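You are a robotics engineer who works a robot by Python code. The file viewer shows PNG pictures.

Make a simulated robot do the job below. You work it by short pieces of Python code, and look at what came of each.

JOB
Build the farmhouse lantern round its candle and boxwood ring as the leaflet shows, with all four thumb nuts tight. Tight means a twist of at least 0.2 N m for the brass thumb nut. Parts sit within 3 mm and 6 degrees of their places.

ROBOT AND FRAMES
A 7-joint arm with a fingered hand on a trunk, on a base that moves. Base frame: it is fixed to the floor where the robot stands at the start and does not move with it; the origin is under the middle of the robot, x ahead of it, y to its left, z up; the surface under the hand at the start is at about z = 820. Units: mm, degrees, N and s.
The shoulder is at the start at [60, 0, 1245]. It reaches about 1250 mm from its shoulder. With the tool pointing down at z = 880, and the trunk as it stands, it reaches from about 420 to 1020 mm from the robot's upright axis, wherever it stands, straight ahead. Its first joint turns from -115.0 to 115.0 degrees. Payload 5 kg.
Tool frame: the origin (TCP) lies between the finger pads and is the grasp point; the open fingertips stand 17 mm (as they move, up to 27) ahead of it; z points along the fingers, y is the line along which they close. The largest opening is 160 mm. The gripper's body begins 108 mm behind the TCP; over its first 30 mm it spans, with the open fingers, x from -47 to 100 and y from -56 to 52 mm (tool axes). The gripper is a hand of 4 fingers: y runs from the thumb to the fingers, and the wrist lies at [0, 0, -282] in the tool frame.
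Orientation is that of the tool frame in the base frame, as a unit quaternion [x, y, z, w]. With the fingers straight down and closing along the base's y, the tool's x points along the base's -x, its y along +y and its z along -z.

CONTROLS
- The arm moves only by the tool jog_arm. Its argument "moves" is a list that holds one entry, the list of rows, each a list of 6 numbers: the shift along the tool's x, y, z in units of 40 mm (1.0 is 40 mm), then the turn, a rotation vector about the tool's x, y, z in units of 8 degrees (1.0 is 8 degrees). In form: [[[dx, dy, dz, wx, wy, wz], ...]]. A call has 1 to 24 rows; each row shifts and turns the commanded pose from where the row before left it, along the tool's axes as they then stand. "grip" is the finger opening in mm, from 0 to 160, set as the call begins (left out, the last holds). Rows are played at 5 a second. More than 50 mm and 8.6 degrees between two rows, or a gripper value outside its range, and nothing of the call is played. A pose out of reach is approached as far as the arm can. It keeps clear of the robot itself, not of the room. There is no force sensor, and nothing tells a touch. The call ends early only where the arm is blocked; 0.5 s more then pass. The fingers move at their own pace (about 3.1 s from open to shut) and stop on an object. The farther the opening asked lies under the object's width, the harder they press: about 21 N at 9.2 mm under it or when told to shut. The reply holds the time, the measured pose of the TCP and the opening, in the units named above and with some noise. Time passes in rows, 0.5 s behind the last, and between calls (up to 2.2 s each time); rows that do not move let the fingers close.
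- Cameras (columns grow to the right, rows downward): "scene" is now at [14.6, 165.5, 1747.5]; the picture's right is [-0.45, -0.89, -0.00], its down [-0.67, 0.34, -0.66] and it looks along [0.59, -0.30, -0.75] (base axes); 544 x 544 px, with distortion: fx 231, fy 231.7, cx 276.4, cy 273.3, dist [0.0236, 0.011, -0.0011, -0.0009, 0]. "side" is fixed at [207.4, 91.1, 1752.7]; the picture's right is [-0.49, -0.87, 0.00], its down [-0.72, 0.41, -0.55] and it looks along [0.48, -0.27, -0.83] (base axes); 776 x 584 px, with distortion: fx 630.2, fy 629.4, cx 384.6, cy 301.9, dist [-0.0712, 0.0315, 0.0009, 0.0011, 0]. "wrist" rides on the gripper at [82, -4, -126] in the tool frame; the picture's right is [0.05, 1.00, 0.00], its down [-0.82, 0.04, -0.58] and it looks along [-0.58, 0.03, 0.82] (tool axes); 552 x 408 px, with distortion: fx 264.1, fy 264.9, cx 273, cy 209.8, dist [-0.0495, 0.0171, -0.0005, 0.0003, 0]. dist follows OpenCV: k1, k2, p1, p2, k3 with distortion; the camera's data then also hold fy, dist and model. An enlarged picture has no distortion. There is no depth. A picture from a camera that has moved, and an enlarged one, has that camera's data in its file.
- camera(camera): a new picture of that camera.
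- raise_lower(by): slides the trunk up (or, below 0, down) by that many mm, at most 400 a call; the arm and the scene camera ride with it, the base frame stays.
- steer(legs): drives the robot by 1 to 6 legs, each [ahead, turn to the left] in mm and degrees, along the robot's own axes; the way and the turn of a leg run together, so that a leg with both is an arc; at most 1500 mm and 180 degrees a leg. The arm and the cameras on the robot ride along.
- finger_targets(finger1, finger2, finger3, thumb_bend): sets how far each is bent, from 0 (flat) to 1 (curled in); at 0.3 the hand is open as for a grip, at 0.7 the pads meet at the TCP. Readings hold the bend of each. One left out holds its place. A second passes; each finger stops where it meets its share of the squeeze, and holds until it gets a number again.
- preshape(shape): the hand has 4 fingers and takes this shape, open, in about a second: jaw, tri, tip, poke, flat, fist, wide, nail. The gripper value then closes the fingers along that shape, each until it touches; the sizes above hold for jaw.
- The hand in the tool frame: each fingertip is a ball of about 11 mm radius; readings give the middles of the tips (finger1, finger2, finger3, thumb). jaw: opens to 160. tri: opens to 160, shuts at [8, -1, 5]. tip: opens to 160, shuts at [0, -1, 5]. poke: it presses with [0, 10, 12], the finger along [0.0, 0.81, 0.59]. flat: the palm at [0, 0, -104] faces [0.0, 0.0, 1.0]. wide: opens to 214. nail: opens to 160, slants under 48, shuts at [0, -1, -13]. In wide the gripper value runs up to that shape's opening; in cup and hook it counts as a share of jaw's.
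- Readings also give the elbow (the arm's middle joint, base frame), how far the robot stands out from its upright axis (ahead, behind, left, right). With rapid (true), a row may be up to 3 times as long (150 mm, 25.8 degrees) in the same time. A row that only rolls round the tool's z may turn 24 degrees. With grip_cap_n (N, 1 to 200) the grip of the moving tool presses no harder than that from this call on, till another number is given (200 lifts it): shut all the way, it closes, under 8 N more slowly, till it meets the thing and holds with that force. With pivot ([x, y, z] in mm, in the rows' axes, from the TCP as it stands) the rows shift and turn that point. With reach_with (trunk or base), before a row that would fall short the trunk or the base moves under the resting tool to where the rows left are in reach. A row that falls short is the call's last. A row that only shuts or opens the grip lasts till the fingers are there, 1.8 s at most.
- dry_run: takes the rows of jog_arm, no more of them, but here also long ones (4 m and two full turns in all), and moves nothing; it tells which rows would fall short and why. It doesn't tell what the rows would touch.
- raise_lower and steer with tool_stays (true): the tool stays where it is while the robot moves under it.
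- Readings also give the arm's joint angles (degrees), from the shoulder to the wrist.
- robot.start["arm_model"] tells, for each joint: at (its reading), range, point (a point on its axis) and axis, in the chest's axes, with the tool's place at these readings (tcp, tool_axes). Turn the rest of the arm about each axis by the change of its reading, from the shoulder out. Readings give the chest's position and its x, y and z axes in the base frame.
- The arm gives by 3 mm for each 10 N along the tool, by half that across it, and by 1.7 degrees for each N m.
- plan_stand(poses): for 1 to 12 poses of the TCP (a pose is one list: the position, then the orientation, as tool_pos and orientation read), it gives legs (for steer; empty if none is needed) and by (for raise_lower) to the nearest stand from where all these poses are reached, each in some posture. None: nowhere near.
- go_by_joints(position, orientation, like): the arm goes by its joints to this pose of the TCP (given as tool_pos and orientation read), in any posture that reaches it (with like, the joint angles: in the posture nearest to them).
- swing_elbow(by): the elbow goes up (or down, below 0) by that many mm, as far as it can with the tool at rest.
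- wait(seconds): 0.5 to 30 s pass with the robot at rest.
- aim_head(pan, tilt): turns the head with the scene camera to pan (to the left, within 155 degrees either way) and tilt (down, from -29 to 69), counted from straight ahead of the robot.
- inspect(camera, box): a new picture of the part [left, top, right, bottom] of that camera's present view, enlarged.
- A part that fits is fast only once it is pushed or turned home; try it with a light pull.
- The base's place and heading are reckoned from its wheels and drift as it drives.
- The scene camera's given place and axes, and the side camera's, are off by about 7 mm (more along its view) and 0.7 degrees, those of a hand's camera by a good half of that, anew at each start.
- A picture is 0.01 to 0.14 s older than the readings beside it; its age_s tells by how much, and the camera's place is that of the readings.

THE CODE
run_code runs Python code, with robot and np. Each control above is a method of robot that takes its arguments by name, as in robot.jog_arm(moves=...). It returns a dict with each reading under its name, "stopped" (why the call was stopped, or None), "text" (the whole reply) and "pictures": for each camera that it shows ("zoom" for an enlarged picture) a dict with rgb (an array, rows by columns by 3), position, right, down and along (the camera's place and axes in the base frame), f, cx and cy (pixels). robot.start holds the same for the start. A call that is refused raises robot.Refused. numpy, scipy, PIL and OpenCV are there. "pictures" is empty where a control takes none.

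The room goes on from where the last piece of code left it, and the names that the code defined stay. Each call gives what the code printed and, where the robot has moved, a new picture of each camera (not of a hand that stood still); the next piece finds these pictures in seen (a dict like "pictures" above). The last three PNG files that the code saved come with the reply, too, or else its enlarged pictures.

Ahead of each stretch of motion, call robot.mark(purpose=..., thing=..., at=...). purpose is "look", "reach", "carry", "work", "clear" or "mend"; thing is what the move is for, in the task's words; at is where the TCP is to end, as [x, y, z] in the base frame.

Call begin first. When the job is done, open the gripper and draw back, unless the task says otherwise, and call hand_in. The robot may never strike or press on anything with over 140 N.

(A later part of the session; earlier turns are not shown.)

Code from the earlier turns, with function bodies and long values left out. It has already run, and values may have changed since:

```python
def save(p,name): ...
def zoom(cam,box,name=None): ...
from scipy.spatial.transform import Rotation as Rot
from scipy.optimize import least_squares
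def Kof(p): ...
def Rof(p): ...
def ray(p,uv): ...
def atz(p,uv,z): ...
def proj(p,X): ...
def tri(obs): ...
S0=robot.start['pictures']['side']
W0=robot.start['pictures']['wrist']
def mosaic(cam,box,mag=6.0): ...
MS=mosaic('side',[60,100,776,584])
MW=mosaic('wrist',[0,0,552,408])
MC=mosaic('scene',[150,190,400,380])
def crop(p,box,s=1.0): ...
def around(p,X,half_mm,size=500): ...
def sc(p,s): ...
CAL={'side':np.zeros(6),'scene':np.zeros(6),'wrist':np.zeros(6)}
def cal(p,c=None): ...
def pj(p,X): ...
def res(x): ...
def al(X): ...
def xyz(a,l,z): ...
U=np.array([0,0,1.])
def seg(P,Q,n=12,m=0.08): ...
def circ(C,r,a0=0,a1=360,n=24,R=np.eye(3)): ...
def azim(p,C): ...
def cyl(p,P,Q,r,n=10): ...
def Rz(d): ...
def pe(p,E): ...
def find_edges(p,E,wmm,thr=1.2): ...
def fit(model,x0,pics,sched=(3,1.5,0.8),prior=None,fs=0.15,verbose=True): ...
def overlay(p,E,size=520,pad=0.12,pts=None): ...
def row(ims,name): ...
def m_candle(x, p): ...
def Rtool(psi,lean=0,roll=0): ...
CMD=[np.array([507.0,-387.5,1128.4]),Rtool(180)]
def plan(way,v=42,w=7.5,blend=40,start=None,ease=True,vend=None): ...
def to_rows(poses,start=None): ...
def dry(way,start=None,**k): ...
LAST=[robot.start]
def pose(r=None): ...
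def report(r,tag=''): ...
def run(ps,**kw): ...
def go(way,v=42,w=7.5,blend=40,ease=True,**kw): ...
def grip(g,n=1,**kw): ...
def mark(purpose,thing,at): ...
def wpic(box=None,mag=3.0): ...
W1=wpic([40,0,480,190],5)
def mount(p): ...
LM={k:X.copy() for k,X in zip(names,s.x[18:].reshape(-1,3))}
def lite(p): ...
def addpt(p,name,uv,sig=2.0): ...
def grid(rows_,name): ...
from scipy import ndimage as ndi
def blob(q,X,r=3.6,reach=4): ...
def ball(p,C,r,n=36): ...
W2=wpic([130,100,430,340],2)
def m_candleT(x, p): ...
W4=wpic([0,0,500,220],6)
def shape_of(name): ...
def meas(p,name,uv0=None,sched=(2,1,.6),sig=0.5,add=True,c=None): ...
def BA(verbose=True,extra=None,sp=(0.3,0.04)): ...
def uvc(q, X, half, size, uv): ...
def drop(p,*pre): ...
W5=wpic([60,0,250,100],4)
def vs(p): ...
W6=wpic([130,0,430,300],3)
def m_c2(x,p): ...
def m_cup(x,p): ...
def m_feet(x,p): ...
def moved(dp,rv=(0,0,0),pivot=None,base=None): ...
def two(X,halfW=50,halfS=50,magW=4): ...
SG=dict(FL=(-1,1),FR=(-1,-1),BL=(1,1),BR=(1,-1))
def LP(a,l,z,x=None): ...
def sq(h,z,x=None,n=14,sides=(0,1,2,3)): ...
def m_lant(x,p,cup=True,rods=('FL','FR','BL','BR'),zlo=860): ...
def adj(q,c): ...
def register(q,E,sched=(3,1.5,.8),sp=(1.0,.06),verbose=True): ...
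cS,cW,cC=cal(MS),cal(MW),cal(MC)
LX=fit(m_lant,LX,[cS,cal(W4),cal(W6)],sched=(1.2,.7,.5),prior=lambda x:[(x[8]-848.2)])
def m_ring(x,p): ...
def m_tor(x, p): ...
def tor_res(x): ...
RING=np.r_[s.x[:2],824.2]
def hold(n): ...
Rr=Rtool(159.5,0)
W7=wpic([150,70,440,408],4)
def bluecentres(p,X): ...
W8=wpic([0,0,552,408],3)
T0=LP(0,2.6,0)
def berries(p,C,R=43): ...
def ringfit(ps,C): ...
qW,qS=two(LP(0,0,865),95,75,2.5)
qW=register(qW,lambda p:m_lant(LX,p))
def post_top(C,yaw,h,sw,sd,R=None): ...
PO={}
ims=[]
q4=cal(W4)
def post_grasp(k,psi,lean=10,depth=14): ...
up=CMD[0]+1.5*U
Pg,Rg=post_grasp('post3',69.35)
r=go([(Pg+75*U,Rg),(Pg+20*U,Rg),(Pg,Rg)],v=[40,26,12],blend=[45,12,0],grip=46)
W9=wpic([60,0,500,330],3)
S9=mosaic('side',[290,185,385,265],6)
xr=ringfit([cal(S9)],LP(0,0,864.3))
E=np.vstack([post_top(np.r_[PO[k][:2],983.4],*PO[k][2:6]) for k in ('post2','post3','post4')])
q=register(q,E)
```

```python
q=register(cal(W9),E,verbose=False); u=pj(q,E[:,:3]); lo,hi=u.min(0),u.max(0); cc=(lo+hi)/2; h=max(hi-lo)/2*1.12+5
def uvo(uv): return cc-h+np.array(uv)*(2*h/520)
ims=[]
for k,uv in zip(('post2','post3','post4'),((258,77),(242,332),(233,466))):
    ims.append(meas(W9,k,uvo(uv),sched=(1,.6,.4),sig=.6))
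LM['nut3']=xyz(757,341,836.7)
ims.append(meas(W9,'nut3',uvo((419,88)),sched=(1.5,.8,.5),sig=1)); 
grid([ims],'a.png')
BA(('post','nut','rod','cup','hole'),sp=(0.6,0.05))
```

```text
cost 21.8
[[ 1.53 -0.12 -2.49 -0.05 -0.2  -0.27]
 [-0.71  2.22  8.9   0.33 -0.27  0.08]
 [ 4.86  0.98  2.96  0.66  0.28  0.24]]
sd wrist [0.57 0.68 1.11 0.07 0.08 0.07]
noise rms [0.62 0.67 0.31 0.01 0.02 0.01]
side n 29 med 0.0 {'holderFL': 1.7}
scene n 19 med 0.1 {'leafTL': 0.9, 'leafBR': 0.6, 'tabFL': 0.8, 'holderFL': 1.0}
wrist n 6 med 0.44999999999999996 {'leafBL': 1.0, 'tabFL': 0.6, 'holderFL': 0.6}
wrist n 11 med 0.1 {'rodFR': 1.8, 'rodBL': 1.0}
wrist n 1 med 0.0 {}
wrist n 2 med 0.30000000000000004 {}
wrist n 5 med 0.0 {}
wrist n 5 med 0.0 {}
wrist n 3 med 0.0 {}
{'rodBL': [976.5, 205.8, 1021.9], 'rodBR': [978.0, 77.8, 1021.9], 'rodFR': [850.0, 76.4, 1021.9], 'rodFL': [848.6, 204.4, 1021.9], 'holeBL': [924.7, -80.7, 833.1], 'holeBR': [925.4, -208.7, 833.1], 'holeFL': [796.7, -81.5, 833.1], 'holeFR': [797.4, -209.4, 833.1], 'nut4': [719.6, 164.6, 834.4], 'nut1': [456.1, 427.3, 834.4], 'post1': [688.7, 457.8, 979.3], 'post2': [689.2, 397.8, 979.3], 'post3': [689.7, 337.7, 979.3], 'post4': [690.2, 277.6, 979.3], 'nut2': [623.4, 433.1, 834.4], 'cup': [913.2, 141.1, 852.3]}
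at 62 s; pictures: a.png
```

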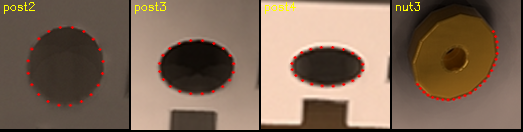

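```python
cS,cW,cC=cal(MS),cal(MW),cal(MC)
ctr=np.mean([LM['rod'+k] for k in SG],0); LX[:2]=ctr[:2]; LX[[4,5,8,9]]-=2.0; LX[3]=64
q4=register(cal(W4),lambda p:m_lant(LX,p)); q6=register(cal(W6),lambda p:m_lant(LX,p))
LX=fit(m_lant,LX,[cS,q4,q6],sched=(1.2,.7,.5),prior=lambda x:[(x[8]-846.2)*3,(x[3]-64)*20]); print(LX,al(np.r_[LX[:2],0]))
xf=fit(lambda x,p:np.vstack([np.vstack([circ(LP(a*64,l*64,x[0]),3,azim(p,LP(a*64,l*64,846))-70,azim(p,LP(a*64,l*64,846))+70,10)]) for a,l in SG.values()]),[846.2],[cS,q4,q6],sched=(1.5,.8)); print('floor',xf)
for k in PO:
    z=LM[k][2]; m=lambda x,p: np.vstack([post_top(np.r_[x[:2],z],*x[2:6]),circ(np.r_[x[:2],z],3.55,n=12)])
    PO[k]=fit(m,np.r_[LM[k][:2],-20.5,10.9,2.3,5.0],[cS],sched=(1,.6),verbose=False); print(k,al(np.r_[PO[k][:2],z]),PO[k][2:])
ALLW=[MW,W1,W2,W4,W5,W6,W7,W8,W9]
M0p=np.array([81.7,-3.7,-126.1]); M0R=Rot.from_matrix([mount(p)[1] for p in ALLW]).mean().as_matrix()
def toolof(q):
    """true tool pose from a calibrated (and registered) wrist picture"""
    c=CAL['wrist']; MR=M0R@Rot.from_rotvec(np.radians(c[3:])).as_matrix(); Mp=M0p+M0R@c[:3]
    R=np.array([q['right'],q['down'],q['along']]).T@MR.T; return q['position']-R@Mp,R
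E=np.vstack([post_top(np.r_[PO[k][:2],LM[k][2]],*PO[k][2:6]) for k in ('post2','post3','post4')])
q=register(cal(W9),E); t,R=toolof(q); print('tool',al(t),'cmd',al(CMD[0]))
Pg,Rg=post_grasp('post3',69.45); print('want',al(Pg))
r=go([(CMD[0]+Pg-t,Rg)],v=5); r=grip(11); r=grip(11,3)
```

```text
reg [-0.29  0.62 -1.14] [ 0.   -0.02 -0.03] inl 218 / 239
 reg [-1.4   0.5   0.17] [ 0.13 -0.29 -0.12] inl 96 / 111
  side found 288 / 300 inl 265 med 0.08
  wrist found 236 / 300 inl 229 med 0.08
  wrist found 108 / 300 inl 99 med 0.07
[ 903.15 -195.56  -20.39   63.97 1021.89  851.69   89.92   77.67  846.2   852.21   28.39   25.77] [913.24 141.09   0.  ]
  side found 39 / 40 inl 39 med 0.05
  wrist found 39 / 40 inl 37 med 0.09
  wrist found 26 / 40 inl 23 med 0.17
floor [846.35]
post1 [688.73 457.81 979.27] [-20.55  10.93   2.32   5.02]
post2 [689.19 397.73 979.27] [-20.53  10.92   2.32   5.01]
post3 [689.66 337.61 979.27] [-20.56  10.92   2.31   5.01]
post4 [690.12 277.54 979.26] [-20.55  10.91   2.33   5.  ]
 reg [-0.07 -0.38  0.13] [-0.01 -0.   -0.02] inl 148 / 149
tool [690.63 338.11 972.76] cmd [689.  337.1 974.3]
want [690.65 338.49 970.19]
 t 62.9 al [689.32 336.69 970.2 ] err(al) [ 0.3  -0.78 -1.54] rot [-0.19 -0.19  0.12] w 46.1 J [-13  46  -6  92  -6  47  34] stop None
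 t 64.2 al [689.7  336.84 970.4 ] err(al) [ 0.68 -0.64 -1.34] rot [-0.06 -0.43 -0.02] w 15.8 J [-13  46  -6  92  -6  47  34] stop None
   tips [[29.7, 9.6, 3.5], [0.3, 23.2, 7.3], [-30.8, 9.7, 3.1], [0.2, -15.3, 2.7]] bend [0.71, 0.64, 0.71, 0.67]
 t 65.3 al [689.46 337.18 972.9 ] err(al) [ 0.44 -0.3   1.16] rot [-0.09 -0.27 -0.04] w 13.2 J [-13  46  -6  92  -6  47  34] stop None
   tips [[30.4, 13.2, 5.3], [0.9, 21.9, 7.0], [-29.7, 12.5, 5.8], [-0.5, -18.6, 3.5]] bend [0.69, 0.64, 0.69, 0.67]
at 65 s; pictures: scene, wrist, side
```

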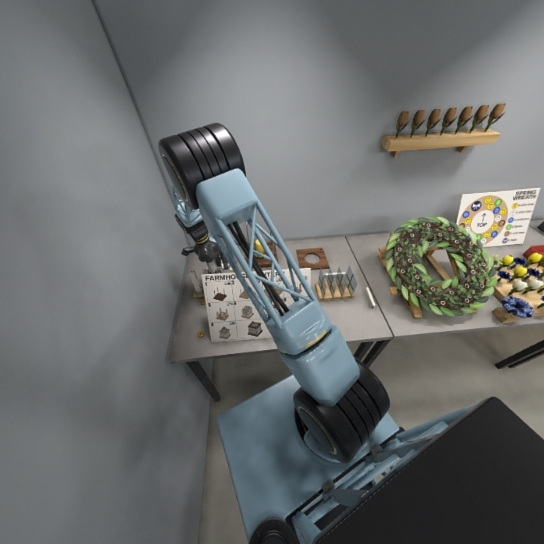

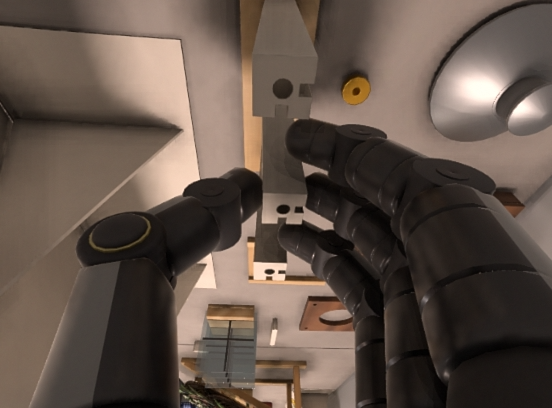

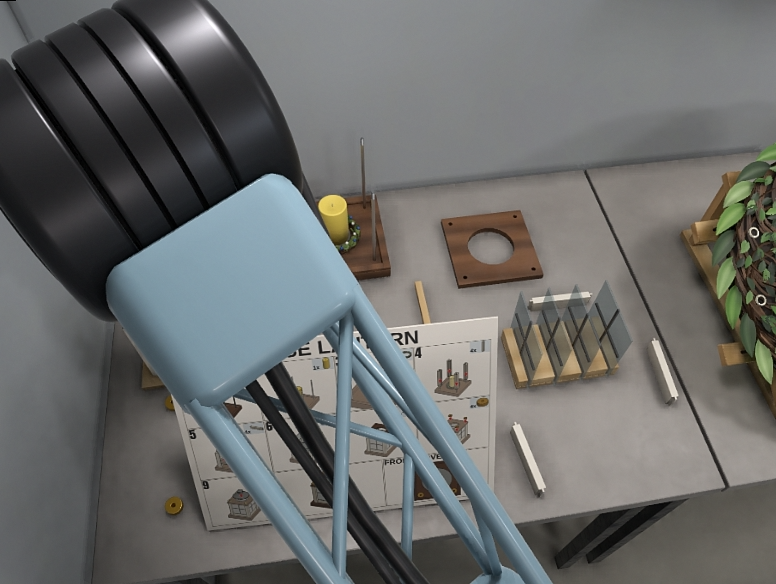

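```python
mark('carry','corner post',LP(-64,-64,987))
r=go([moved(np.array([0,0,30.])),moved(np.array([0,0,185.]))],v=[14,34],blend=20); print(r['fingertips'])
W10=wpic([150,0,420,300],3); save(crop(W10,[0,0,W10['rgb'].shape[1],W10['rgb'].shape[0]],.8),'a.png')
```

```text
t 67.6 al [ 689.3   336.47 1156.2 ] err(al) [ 0.28 -1.   -0.54] rot [-0.09 -0.27 -0.04] w 13.6 J [-14  34  -7  88  -6  64  31] stop None
[[30.8, 14.2, 5.2], [-0.1, 21.0, 7.8], [-30.5, 14.5, 4.9], [0.0, -20.1, 3.6]]
at 68 s; pictures: scene, wrist, side, a.png
```

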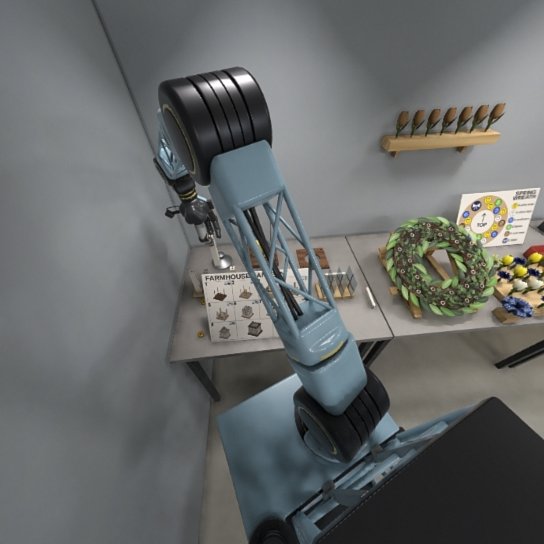

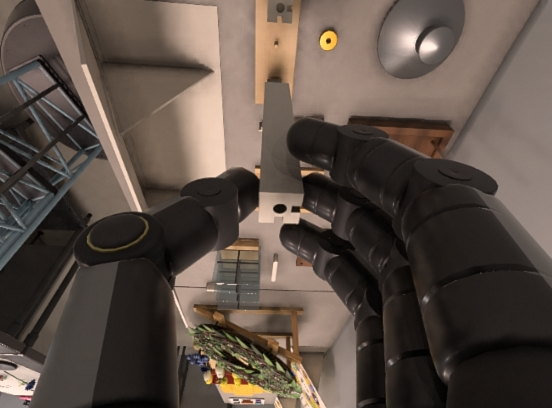

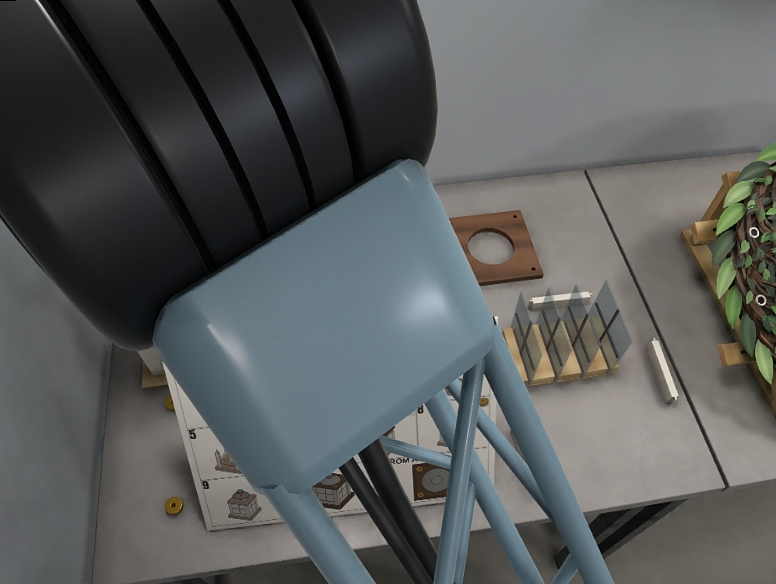

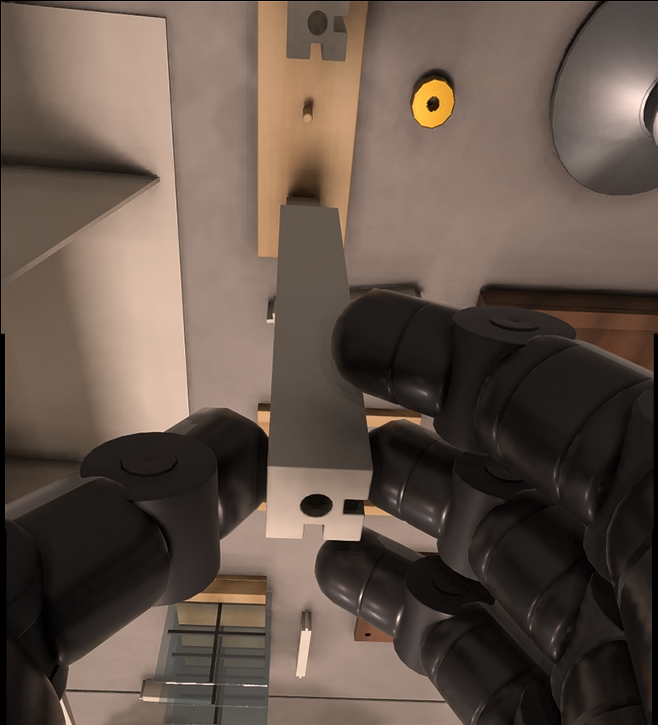

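```python
PL=147.0
def RR(yaw,rx,ry): return Rot.from_rotvec(np.radians([rx,ry,0])).as_matrix()@Rz(yaw)
def m_post(x,p,L=None,top=True):
    """x: bottom centre, yaw, rx, ry (,L)"""
    L=x[6] if len(x)>6 else (L or PL); R=RR(*x[3:6]); B=np.array(x[:3]); T=B+L*R[:,2]; h=10.95; E=[]
    if top: E=[post_top(T,0,h,2.32,5.0,R),circ(T,3.55,n=12,R=R)]
    vis=p.get('_vis')
    cs=[(-h,h),(-h,-h),(h,-h),(h,h)]; ns=[(-1,0),(0,-1),(1,0),(0,1)]
    for i in range(4):
        if vis[i] or vis[i-1]: c=R@np.r_[cs[i],0]; E.append(seg(B+c,T+c,16,.03))
        if vis[i]: E.append(seg(B+R@np.r_[cs[i],0],B+R@np.r_[cs[(i+1)%4],0],10))
    return np.vstack(E)
def setvis(x,p):
    R=RR(*x[3:6]); v=R.T@(p['position']-x[:3]); p['_vis']=[v[0]<-14,v[1]<-14,v[0]>14,v[1]>14]
def fitpost(x0,ps,sched=(2.5,1.3,.7),prior=None,verbose=True):
    for p in ps: setvis(np.array(x0),p)
    x=fit(m_post,x0,ps,sched=sched,prior=prior,verbose=verbose); print('  post bottom',al(x[:3]),'yaw',x[3].round(2),'tilt',al(np.r_[x[4:6],0])[:2],x[6:]); return x
def T_of(x): return np.array(x[:3]),RR(*x[3:6])
def x_of(B,R):
    z=R[:,2]; ax=np.cross(U,z); rv=ax/max(np.linalg.norm(ax),1e-9)*np.arccos(np.clip(z[2],-1,1)); Q=Rot.from_rotvec(rv).as_matrix().T@R
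    return np.r_[B,np.degrees(np.arctan2(Q[1,0],Q[0,0])),np.degrees(rv[:2])]
def inhand(x,q): t,R=toolof(q); B,Q=T_of(x); return R.T@(B-t),R.T@Q
def where(H,t,R): return x_of(t+R@H[0],R@H[1])
def tool_for(H,B,Q): R=Q@H[1].T; return B-R@H[0],R
q=cal(W10); t,R=toolof(q)
x0=np.r_[t+R@[0,.5,5]+(14-PL)*U,-20.55,0,0]
xp=fitpost(x0,[q],sched=(4,2.5,1.3,.7)); H=inhand(xp,q); print(H[0])
row([overlay(q,m_post(xp,q),600)],'a.png')
```

```text
wrist found 99 / 104 inl 98 med 0.04
  post bottom [ 689.8   335.18 1017.13] yaw -21.26 tilt [0.28 0.84] []
[ 23.6    0.44 136.75]
at 68 s; pictures: a.png
```

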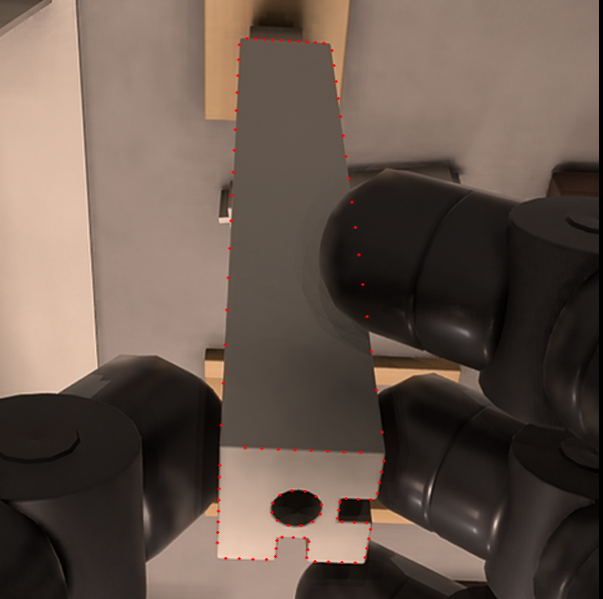

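```python
def rod(k): return LP(SG[k][0]*64,SG[k][1]*64,LX[4])
YW=dict(FL=0,FR=90,BR=180,BL=-90)
def m_rodtip(p,k,dz=0): 
    T=rod(k); return np.vstack([circ(T,2,n=10),cyl(p,T-2*U,T-60*U,3,14)])
tp,Rp=tool_for(H,rod('FR')+10*U,Rz(LX[2]+90))
r=go([((CMD[0]+tp)/2+12*U,Rot.from_matrix([CMD[1],Rp]).mean().as_matrix()),(tp,Rp)],v=36,blend=120)
def look_post(k,zb,first=False):
    X=np.r_[rod(k)[:2],zb]
    qW=cal(wpic([120,0,440,290],3)); qS=cal(mosaic('side',sidebox([X-25*U,X+160*U],20),6))
    qW=register(qW,lambda p:m_lant(LX,p,cup=False)); return qW,qS
def sidebox(Xs,pad,p=None):
    u=np.array([proj(cal(p or dict(S0,cam='side')),X) for X in Xs]); return [u[:,0].min()-pad,u[:,1].min()-pad,u[:,0].max()+pad,u[:,1].max()+pad]
qW,qS=look_post('FR',LX[4]+10)
t,R=toolof(qW); print('tool-cmd',al(t-CMD[0]))
xp=fitpost(np.r_[where(H,t,R),PL],[qW,qS]); print('  rod',al(rod('FR')))
row([overlay(p,np.vstack([m_post(xp,p),m_rodtip(p,'FR')]),600) for p in (qW,qS)],'a.png')
```

```text
t 71.1 al [ 847.92   70.87 1170.2 ] err(al) [-0.77 -2.78 -0.43] rot [ 0.16 -0.08  0.  ] w 13.6 J [ 28  35  16  84 -11  51 -80] stop None
 reg [ 0.48 -0.73 -0.82] [ 0.06  0.14 -0.  ] inl 119 / 144
tool-cmd [ 0.01 -0.81 -0.67]
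  wrist found 99 / 104 inl 95 med 0.05
  side found 123 / 130 inl 113 med 0.06
  post bottom [ 850.36   76.03 1029.55] yaw 69.6 tilt [ 0.22 -0.45] [149.23]
  rod [ 849.93   76.41 1021.89]
at 71 s; pictures: scene, wrist, side, a.png
```

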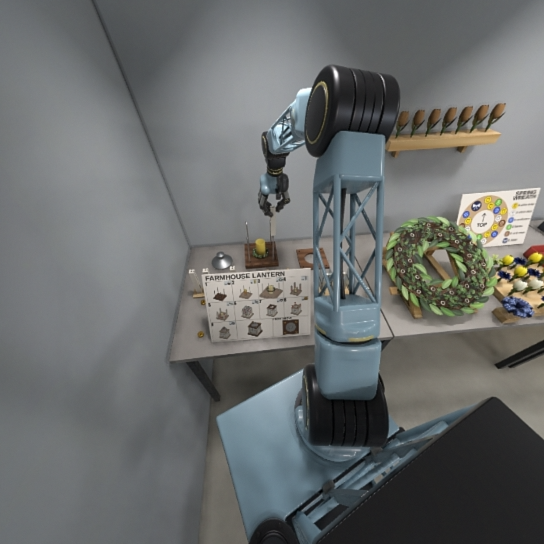

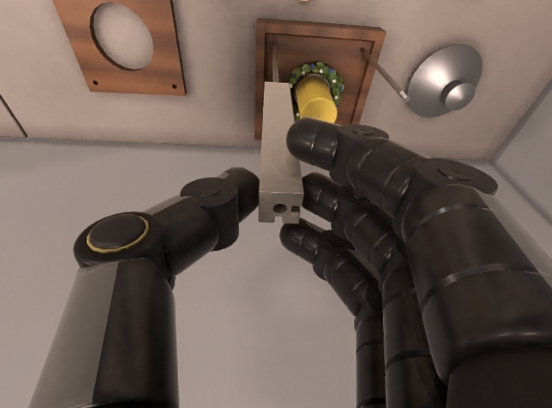

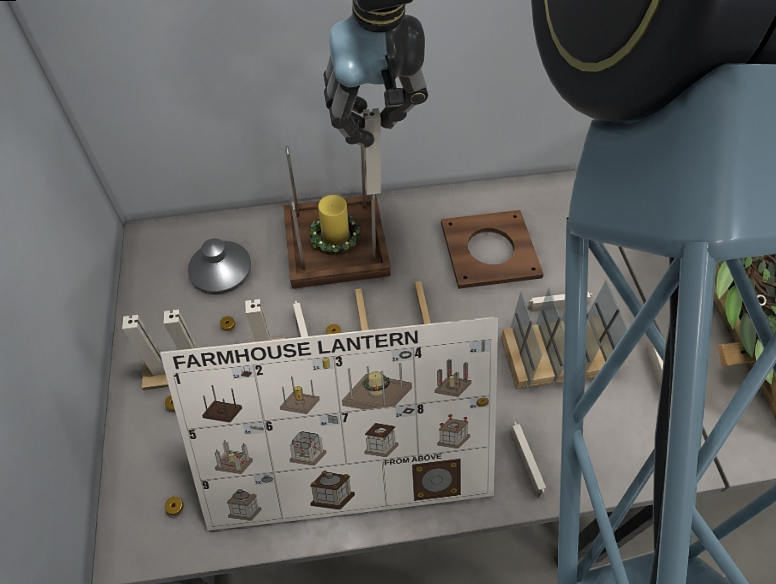

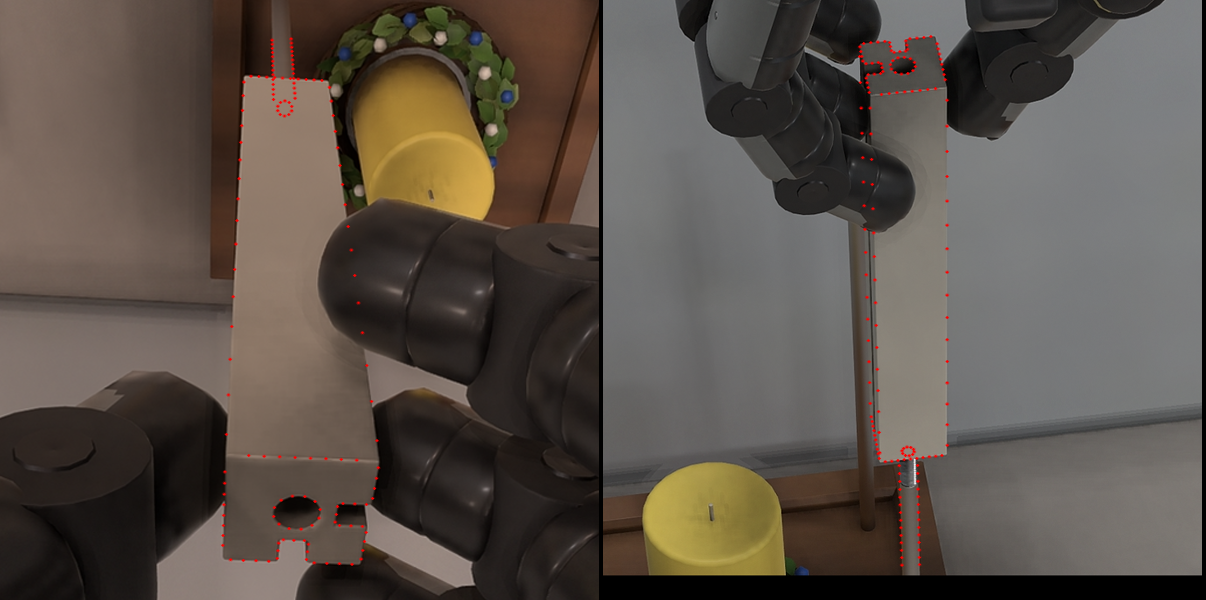

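```python
PL=149.5
Wc=adj(cal(wpic([470,60,552,190],4)),qW['reg'])
def m_corner(x,p): return seg([x[0],x[1],835],[x[0],x[1],1030 if p['cam']=='wrist' else 1100],40)
xw=fit(m_corner,xyz(1036,553,0)[:2],[Wc,cS],sched=(8,4,2,1)); print('wall corner',al(np.r_[xw,0]))
def m_back(x,p): return np.vstack([seg(LP(x[0],-500,822.3),LP(x[0],-130,822.3),20),seg(LP(x[0],120,822.3),LP(x[0],380,822.3),20)])
xb=fit(m_back,[118],[cS,q4],sched=(6,3,1)); print('table back edge from lantern centre',xb,' wall',(Rz(LX[2]).T@np.r_[xw-LX[:2],0]))
row([overlay(p,m_corner(xw,p),350) for p in (Wc,cS)],'b.png')
H=inhand(xp,qW)
def correct(xp,B,yaw=None,gain=1.0):
    """commanded pose that takes the held part from pose xp to upright at B"""
    B0,Q0=T_of(xp); Q=Rz(xp[3] if yaw is None else yaw); rv=np.degrees(Rot.from_matrix(Q@Q0.T).as_rotvec())
    return moved(B-B0,rv*gain,B0)
w1=correct(xp,rod('FR')+4*U,LX[2]+90); w2=(w1[0]-19*U,w1[1])
r=go([w1,w2],v=[4,5],blend=0)
qW,qS=look_post('FR',LX[4]-15); t,R=toolof(qW); print('tool-cmd',al(t-CMD[0]))
xp=fitpost(where(H,t,R),[qW,qS])
row([overlay(p,np.vstack([m_post(xp,p)]),400) for p in (qW,qS)],'a.png')
```

```text
wrist found 16 / 40 inl 11 med 0.19
  side found 40 / 40 inl 40 med 0.02
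wall corner [1035.78  557.21    0.  ]
  side found 31 / 40 inl 10 med 0.52
  wrist found 23 / 40 inl 16 med 0.21
table back edge from lantern centre [122.77]  wall [126.99 414.79   0.  ]
 t 72.7 al [ 849.44   73.06 1148.9 ] err(al) [ 0.06 -1.5   0.92] rot [ 0.18 -0.1  -0.14] w 13.6 J [ 27  37  15  85 -11  50 -80] stop None
 reg [-0.55 -0.4  -0.86] [0.05 0.05 0.  ] inl 107 / 138
tool-cmd [ 0.63 -0.28  0.72]
  wrist found 99 / 104 inl 95 med 0.06
  side found 122 / 130 inl 118 med 0.09
  post bottom [ 850.53   77.05 1008.57] yaw 69.56 tilt [ 0.1  -0.14] []
at 73 s; pictures: scene, wrist, side, b.png, a.png
```

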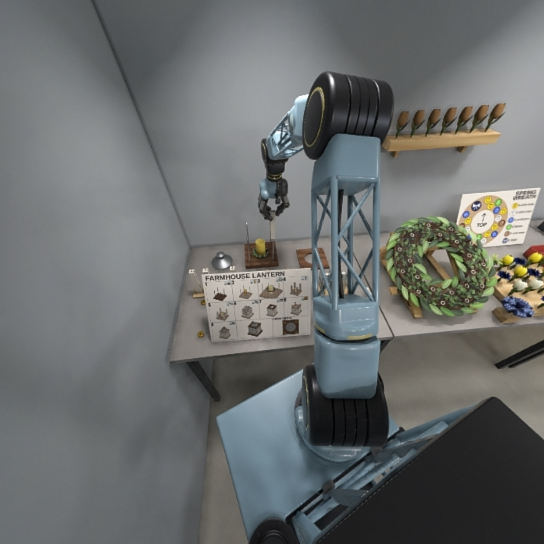

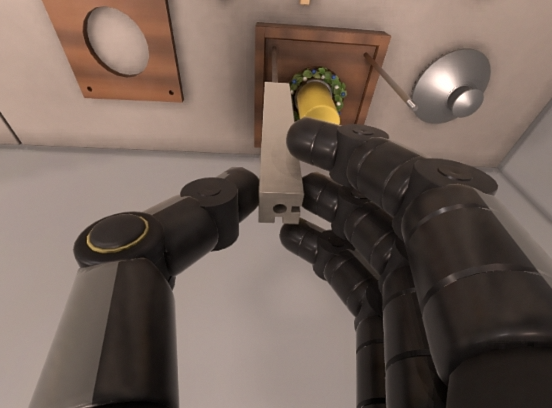

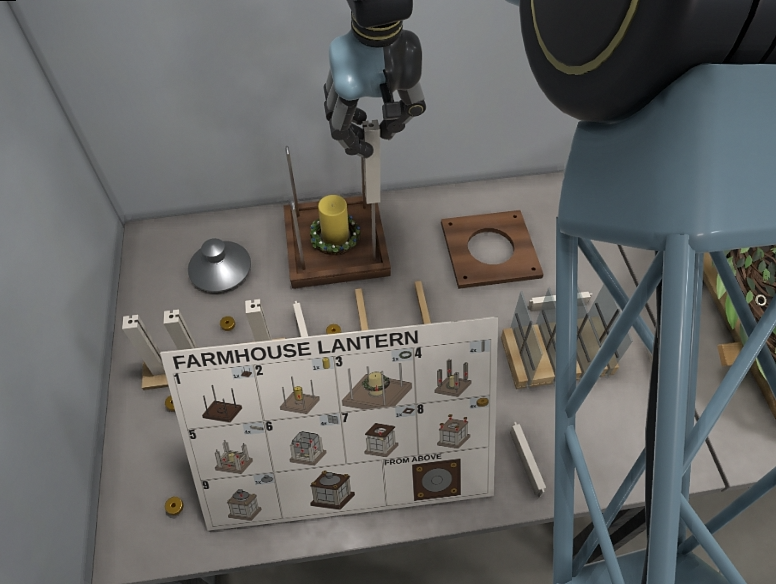

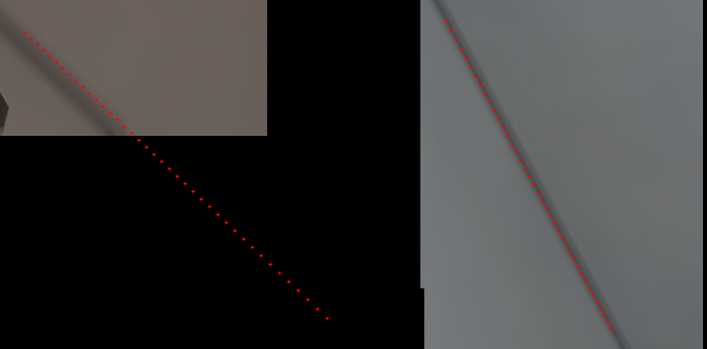

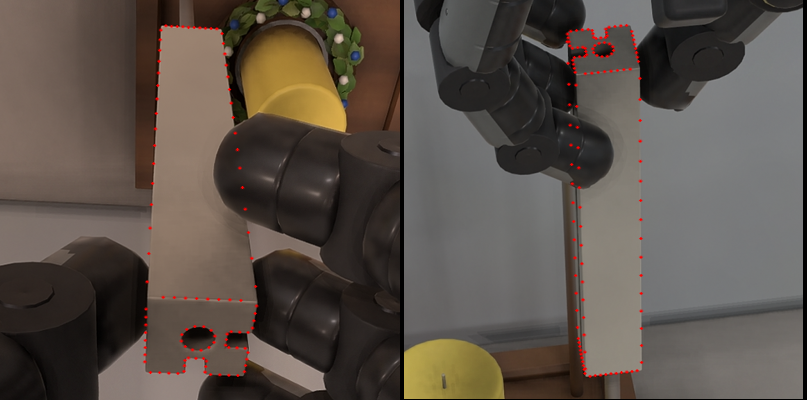

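```python
ZF=846.3
w=correct(xp,np.r_[rod('FR')[:2],ZF-0.8],LX[2]+90)
r=go([(w[0]+14*U,w[1]),w],v=[26,7],blend=10)
qW,qS=look_post('FR',ZF); t,R=toolof(qW); print('tool-cmd',al(t-CMD[0]))
xp=fitpost(where(H,t,R),[qW,qS])
row([overlay(p,np.vstack([m_post(xp,p)]),400) for p in (qW,qS)],'a.png')
```

```text
t 75.0 al [847.3   74.17 985.3 ] err(al) [-1.83  0.02  0.38] rot [ 0.28 -0.24 -0.19] w 13.8 J [ 26  47  12  89 -14  36 -77] stop None
 reg [-0.55  0.68  0.39] [ 0.02 -0.02 -0.11] inl 68 / 83
tool-cmd [-0.22  0.2  -0.07]
  wrist found 41 / 104 inl 36 med 0.09
  side found 51 / 130 inl 41 med 0.08
  post bottom [846.86  75.88 852.33] yaw 69.83 tilt [-0.33  1.64] []
at 75 s; pictures: scene, wrist, side, a.png
```

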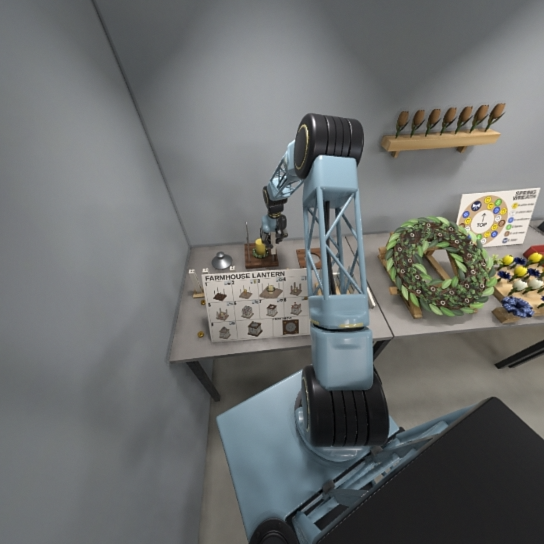

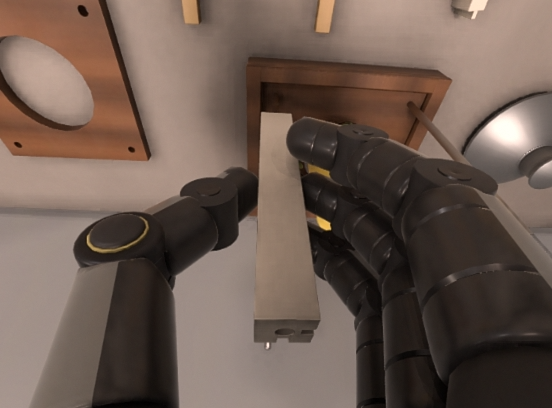

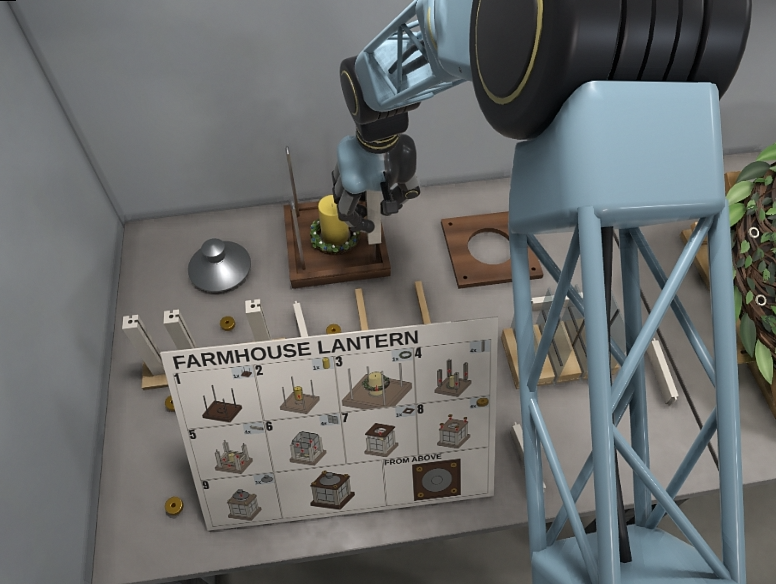

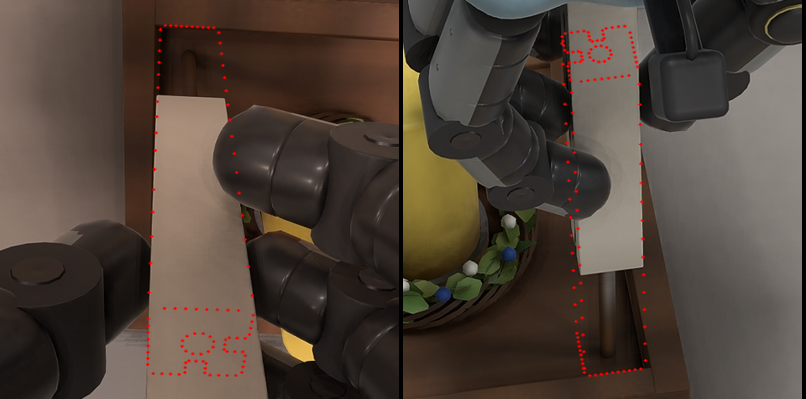

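```python
print(LAST[0]['fingertips'])
qW=cal(wpic([150,20,460,370],3)); qS=cal(mosaic('side',[275,135,410,295],6))
LX2=fit(m_lant,LX,[qS],sched=(2,1,.5),prior=lambda x:(x[3:]-LX[3:])*30); print(al(np.r_[LX2[:2]-LX[:2],0]),LX2[2]-LX[2])
qW=register(qW,lambda p:m_lant(LX2,p,cup=False))
xp=fitpost(np.r_[rod('FR')[:2],903,69.6,0,0],[qW,qS],sched=(6,4,2,1,.6)); print(al(rod('FR')))
row([overlay(p,np.vstack([m_post(xp,p)]),600) for p in (qW,qS)],'a.png')
```

```text
[[30.8, 14.2, 5.2], [-0.4, 20.5, 7.2], [-30.5, 14.5, 4.9], [0.0, -20.1, 3.6]]
  side found 192 / 300 inl 161 med 0.1
[-0.04 -0.    0.  ] 0.023739191330669485
 reg [-0.41  0.38  0.3 ] [ 0.04 -0.01 -0.04] inl 83 / 101
  wrist found 100 / 104 inl 97 med 0.06
  side found 54 / 130 inl 50 med 0.07
  post bottom [850.28  75.87 905.3 ] yaw 69.85 tilt [-0.5   0.33] []
[ 849.93   76.41 1021.89]
at 75 s; pictures: a.png
```

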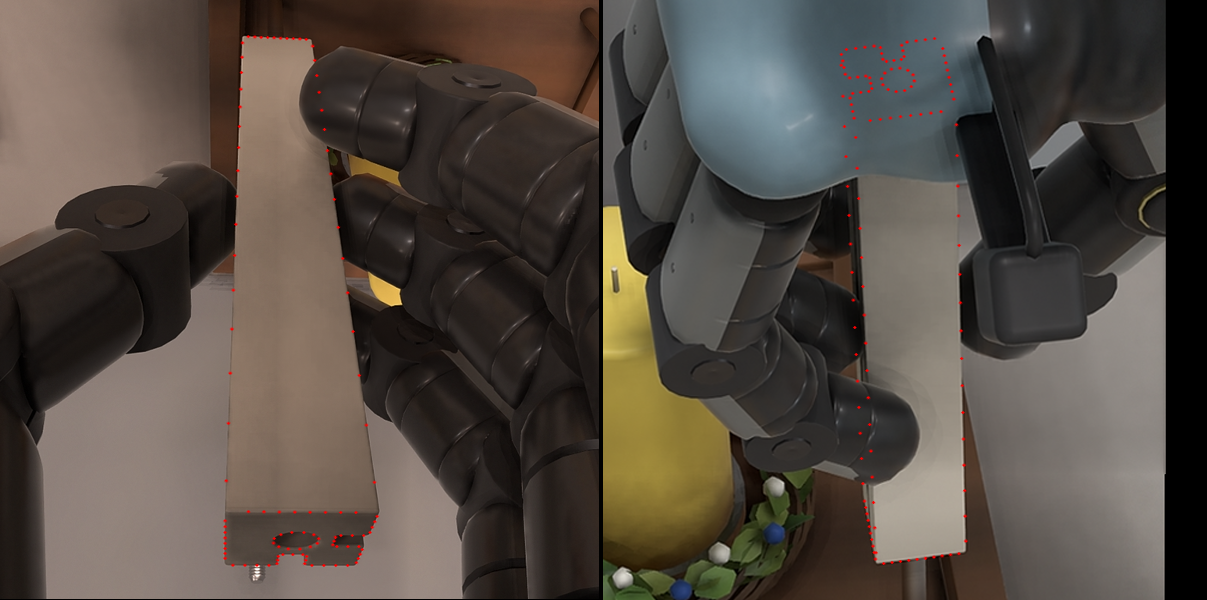

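```python
r=grip(0,3)
r=go([moved(np.array([0,0,-32.]))],v=10); print(r['fingertips'])
qW=cal(wpic([150,20,460,370],3)); qS=cal(mosaic('side',[275,135,410,295],6)); qW=register(qW,lambda p:m_lant(LX,p,cup=False))
t,R=toolof(qW); print('tool-cmd',al(t-CMD[0]))
xp=fitpost(np.r_[rod('FR')[:2],874,69.6,0,0],[qW,qS],sched=(6,4,2,1,.6))
row([overlay(p,np.vstack([m_post(xp,p)]),500) for p in (qW,qS)],'a.png')
```

```text
t 75.8 al [848.83  73.8  983.9 ] err(al) [-0.29 -0.36 -1.02] rot [ 0.27 -0.13 -0.3 ] w 11.2 J [ 26  47  12  89 -14  36 -77] stop None
   tips [[29.3, 5.7, 3.0], [0.2, 21.1, 7.3], [-30.2, 7.2, 3.2], [-0.1, -18.0, 3.8]] bend [0.72, 0.65, 0.72, 0.67]
 t 77.4 al [848.88  72.85 952.7 ] err(al) [-0.25 -1.31 -0.22] rot [ 0.25 -0.01 -0.3 ] w 10.0 J [ 25  49  12  89 -15  33 -77] stop None
[[29.8, 6.5, 2.6], [-0.7, 22.4, 6.9], [-30.1, 5.9, 2.3], [0.1, -17.5, 4.1]]
 reg [-0.72 -0.65  0.43] [-0.01 -0.02  0.01] inl 70 / 91
tool-cmd [-0.43 -1.4   0.21]
  wrist found 99 / 104 inl 96 med 0.04
  side found 52 / 130 inl 48 med 0.06
  post bottom [849.9   76.94 874.31] yaw 69.7 tilt [-0.01  0.02] []
at 77 s; pictures: scene, wrist, side, a.png
```

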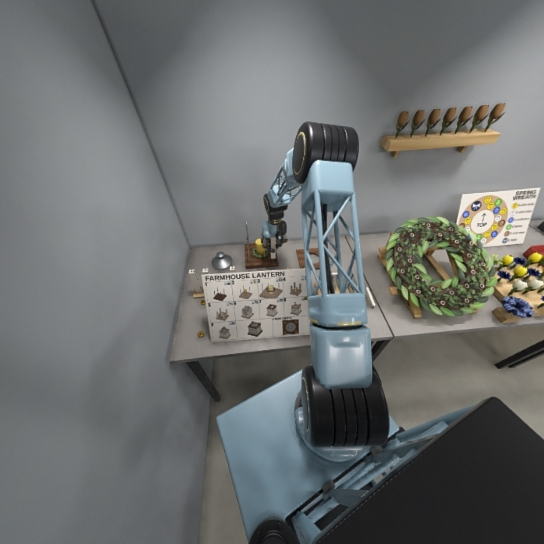

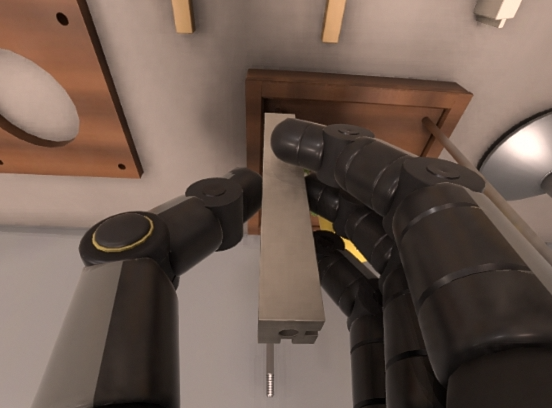

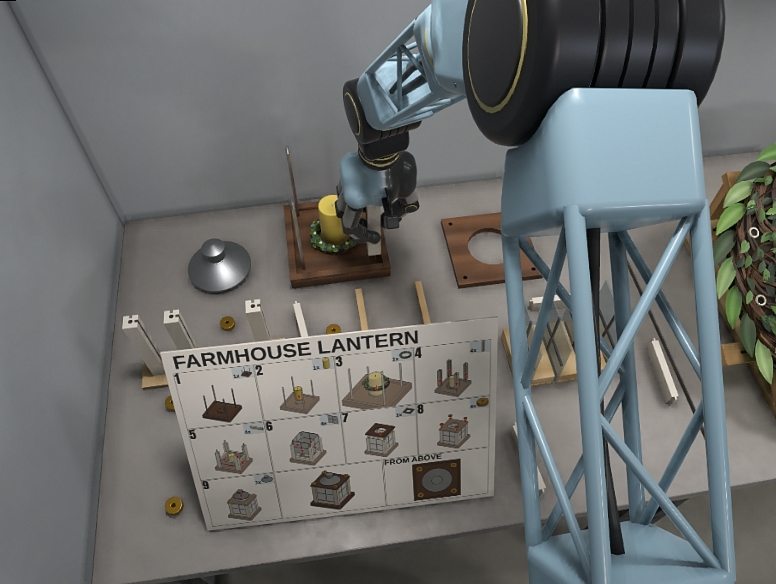

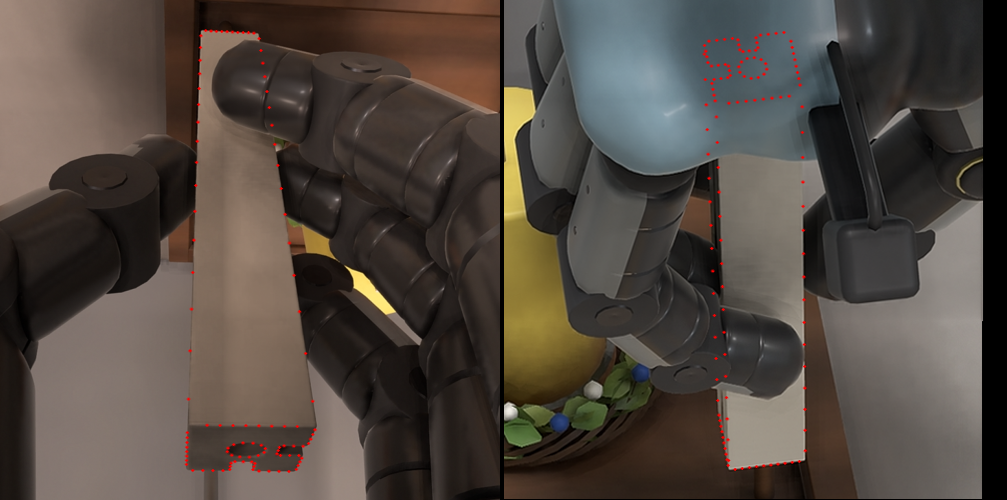

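```python
def wcam():
    """calibrated raw wrist camera in the tool frame"""
    c=CAL['wrist']; MR=M0R@Rot.from_rotvec(np.radians(c[3:])).as_matrix(); p=lite(W0); p.update(position=M0p+M0R@c[:3],right=MR[:,0],down=MR[:,1],along=MR[:,2]); return p
def atx(uv,x): o,v=ray(wcam(),uv); return o+v*(x-o[0])/v[0]
t,R=toolof(qW)
# joint discs seen in both wrist and side views now
ovW=lambda uv:(lambda u:(u.min(0)+u.max(0))/2-(max(u.max(0)-u.min(0))/2*1.12+5)*(1-np.array(uv)/250))(pj(qW,m_post(xp,qW)[:,:3]))
ovS=lambda uv:(lambda u:(u.min(0)+u.max(0))/2-(max(u.max(0)-u.min(0))/2*1.12+5)*(1-np.array(uv)/250))(pj(qS,m_post(xp,qS)[:,:3]))
X,e=tri([(qW,ovW((358,65))),(qS,ovS((689-504,374)))]); print('f1 DIP',R.T@(X-t),e)
for nm,uv,x in [('f1 DIP b.72',(349,132),43),('f1 PIP b.72',(445,166),43.5),('th DIP b.67',(208,191),14),('th PIP b.67',(121,232),17),
   ('f1 DIP b.69',(362,131),43),('f1 PIP b.69',(459,170),43.5),('f1 DIP b.51',(437,139),43),('f1 PIP b.51',(531,187),43.5),('th DIP b.5',(146,188),14),('th PIP b.5',(53,247),17),('f1 DIP b.3',(494,153),43),('th DIP b.3',(87,187),14),('th PIP b.3',(66,245),17)]:
    print(nm,atx(uv,x))
print('candle axis in tool frame after 28 more',R.T@(LP(0,0,933.6)-(t-28*U)))
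```

```text
f1 DIP [ 40.06  28.55 -11.35] [0.1, 0.1]
f1 DIP b.72 [ 43.    26.32 -20.89]
f1 PIP b.72 [ 43.5   48.72 -49.07]
th DIP b.67 [ 14.   -29.96 -20.8 ]
th PIP b.67 [ 17.   -51.92 -53.8 ]
f1 DIP b.69 [ 43.    31.98 -18.78]
f1 PIP b.69 [ 43.5   51.73 -51.38]
f1 DIP b.51 [ 43.    60.12 -23.14]
f1 PIP b.51 [ 43.5   67.02 -59.88]
th DIP b.5 [ 14.   -57.48 -20.36]
th PIP b.5 [ 17.   -69.2  -62.14]
f1 DIP b.3 [ 43.    75.   -34.59]
th DIP b.3 [ 14.   -83.29 -21.48]
th PIP b.3 [ 17.   -65.85 -61.02]
candle axis in tool frame after 28 more [-66.18  67.17   4.08]
at 77 s; pictures: none, as the robot has not moved
```

```python
r=go([moved(xyz(0,0,-22.)),moved(xyz(0,0,-29.3))],v=[10,5],blend=4)
qW=cal(wpic([150,20,460,370],3)); qS=cal(mosaic('side',[275,135,410,295],6)); qW=register(qW,lambda p:m_lant(LX,p,cup=False))
t,R=toolof(qW); print('tool-cmd',al(t-CMD[0]))
xp=fitpost(np.r_[rod('FR')[:2],846.5,69.6,0,0],[qW,qS],sched=(3,2,1,.6))
row([overlay(p,np.vstack([m_post(xp,p)]),500) for p in (qW,qS)],'a.png')
```

```text
t 78.9 al [847.91  72.58 924.9 ] err(al) [-1.22 -1.57  1.28] rot [ 0.27 -0.13 -0.3 ] w 10.0 J [ 25  52  11  89 -15  31 -76] stop None
 reg [-0.15  0.59 -0.92] [0.04 0.01 0.01] inl 64 / 81
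tool-cmd [ 0.32 -1.49  0.75]
  wrist found 95 / 104 inl 89 med 0.06
  side found 54 / 130 inl 44 med 0.08
  post bottom [850.92  76.86 845.87] yaw 69.69 tilt [-0.04 -0.08] []
at 79 s; pictures: scene, wrist, side, a.png
```

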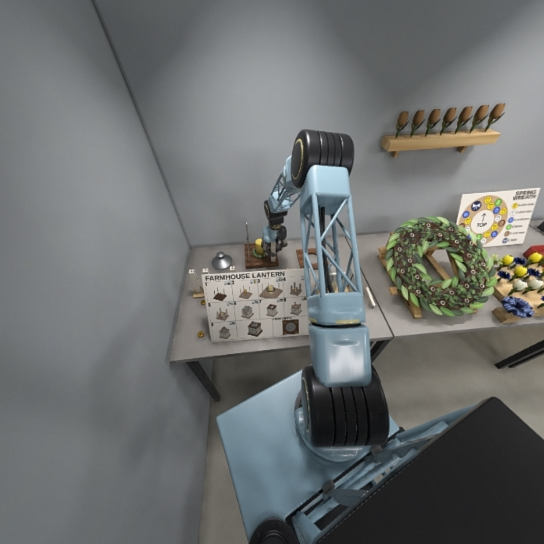

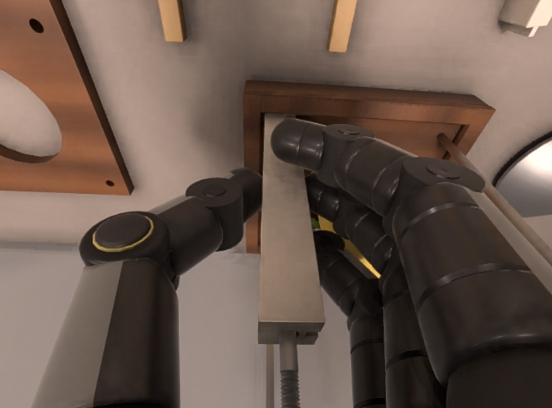

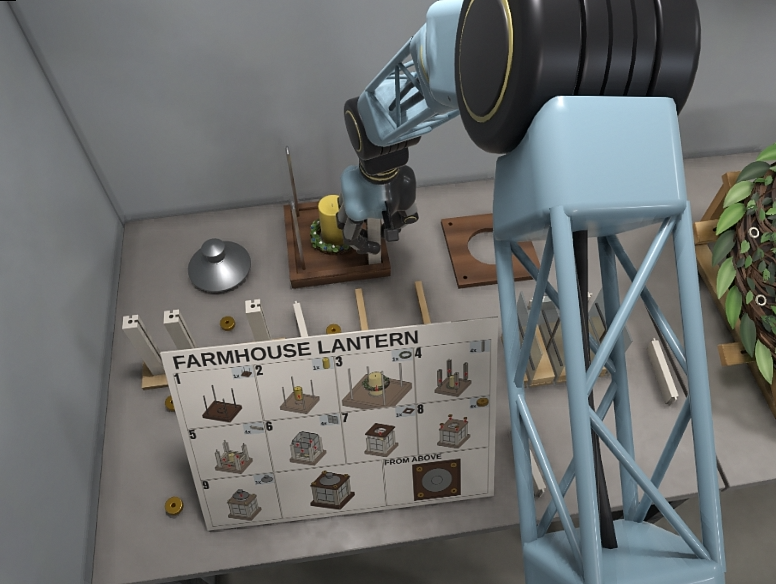

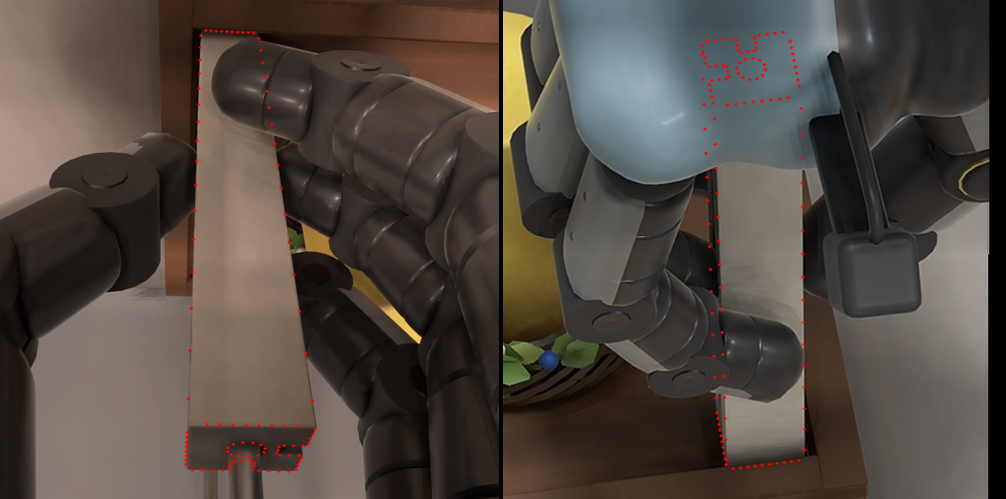

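```python
def turnpath(P0,P1,psi0,psi1,lean0,lean1,n=4):
    return [(P0+(P1-P0)*f,Rtool(psi0+(psi1-psi0)*f,lean0+(lean1-lean0)*f)) for f in np.arange(1,n+1)/n]
def posts_edges(ks): return np.vstack([post_top(np.r_[PO[k][:2],LM[k][2]],*PO[k][2:6]) for k in ks])
def reach_post(k,psi0,psi,left,zup=1066):
    Pg,Rg=post_grasp(k,psi); top=np.r_[CMD[0][:2],zup]
    mark('clear','corner post',top)
    run(hold(3)+plan([(top,CMD[1])],v=30)[:-1],grip=44)
    mark('reach','corner post',Pg)
    way=turnpath(top,Pg+78*U,psi0,psi,10,10)+[(Pg+20*U,Rg),(Pg,Rg)]
    go(way,v=[40]*4+[26,12],w=8.2,blend=[30,30,30,30,12,0])
    q=register(cal(wpic([150,0,420,300],3)),posts_edges(left)); t,R=toolof(q); print('tool-want',al(t-Pg)); return q,t,Pg,Rg
q,t,Pg,Rg=reach_post('post4',159.6,-20.55,['post4'])
row([overlay(q,posts_edges(['post4']),300,1)],'a.png')
```

```text
t 82.4 al [ 848.79   74.74 1058.1 ] err(al) [-0.34  0.59 -0.93] rot [ 0.13 -0.04 -0.31] w 44.3 J [ 27  42  14  88 -14  42 -78] stop None
 t 88.8 al [691.45 275.06 969.  ] err(al) [ 0.46 -1.48 -1.19] rot [ 0.19 -0.17 -0.17] w 44.4 J [-17  49 -26  92  28  55  90] stop None
 reg [ 0.9   0.21 -2.44] [-0.  0. -0.] inl 49 / 50
tool-want [ 0.75  1.18 -3.07]
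at 89 s; pictures: scene, wrist, side, a.png
```

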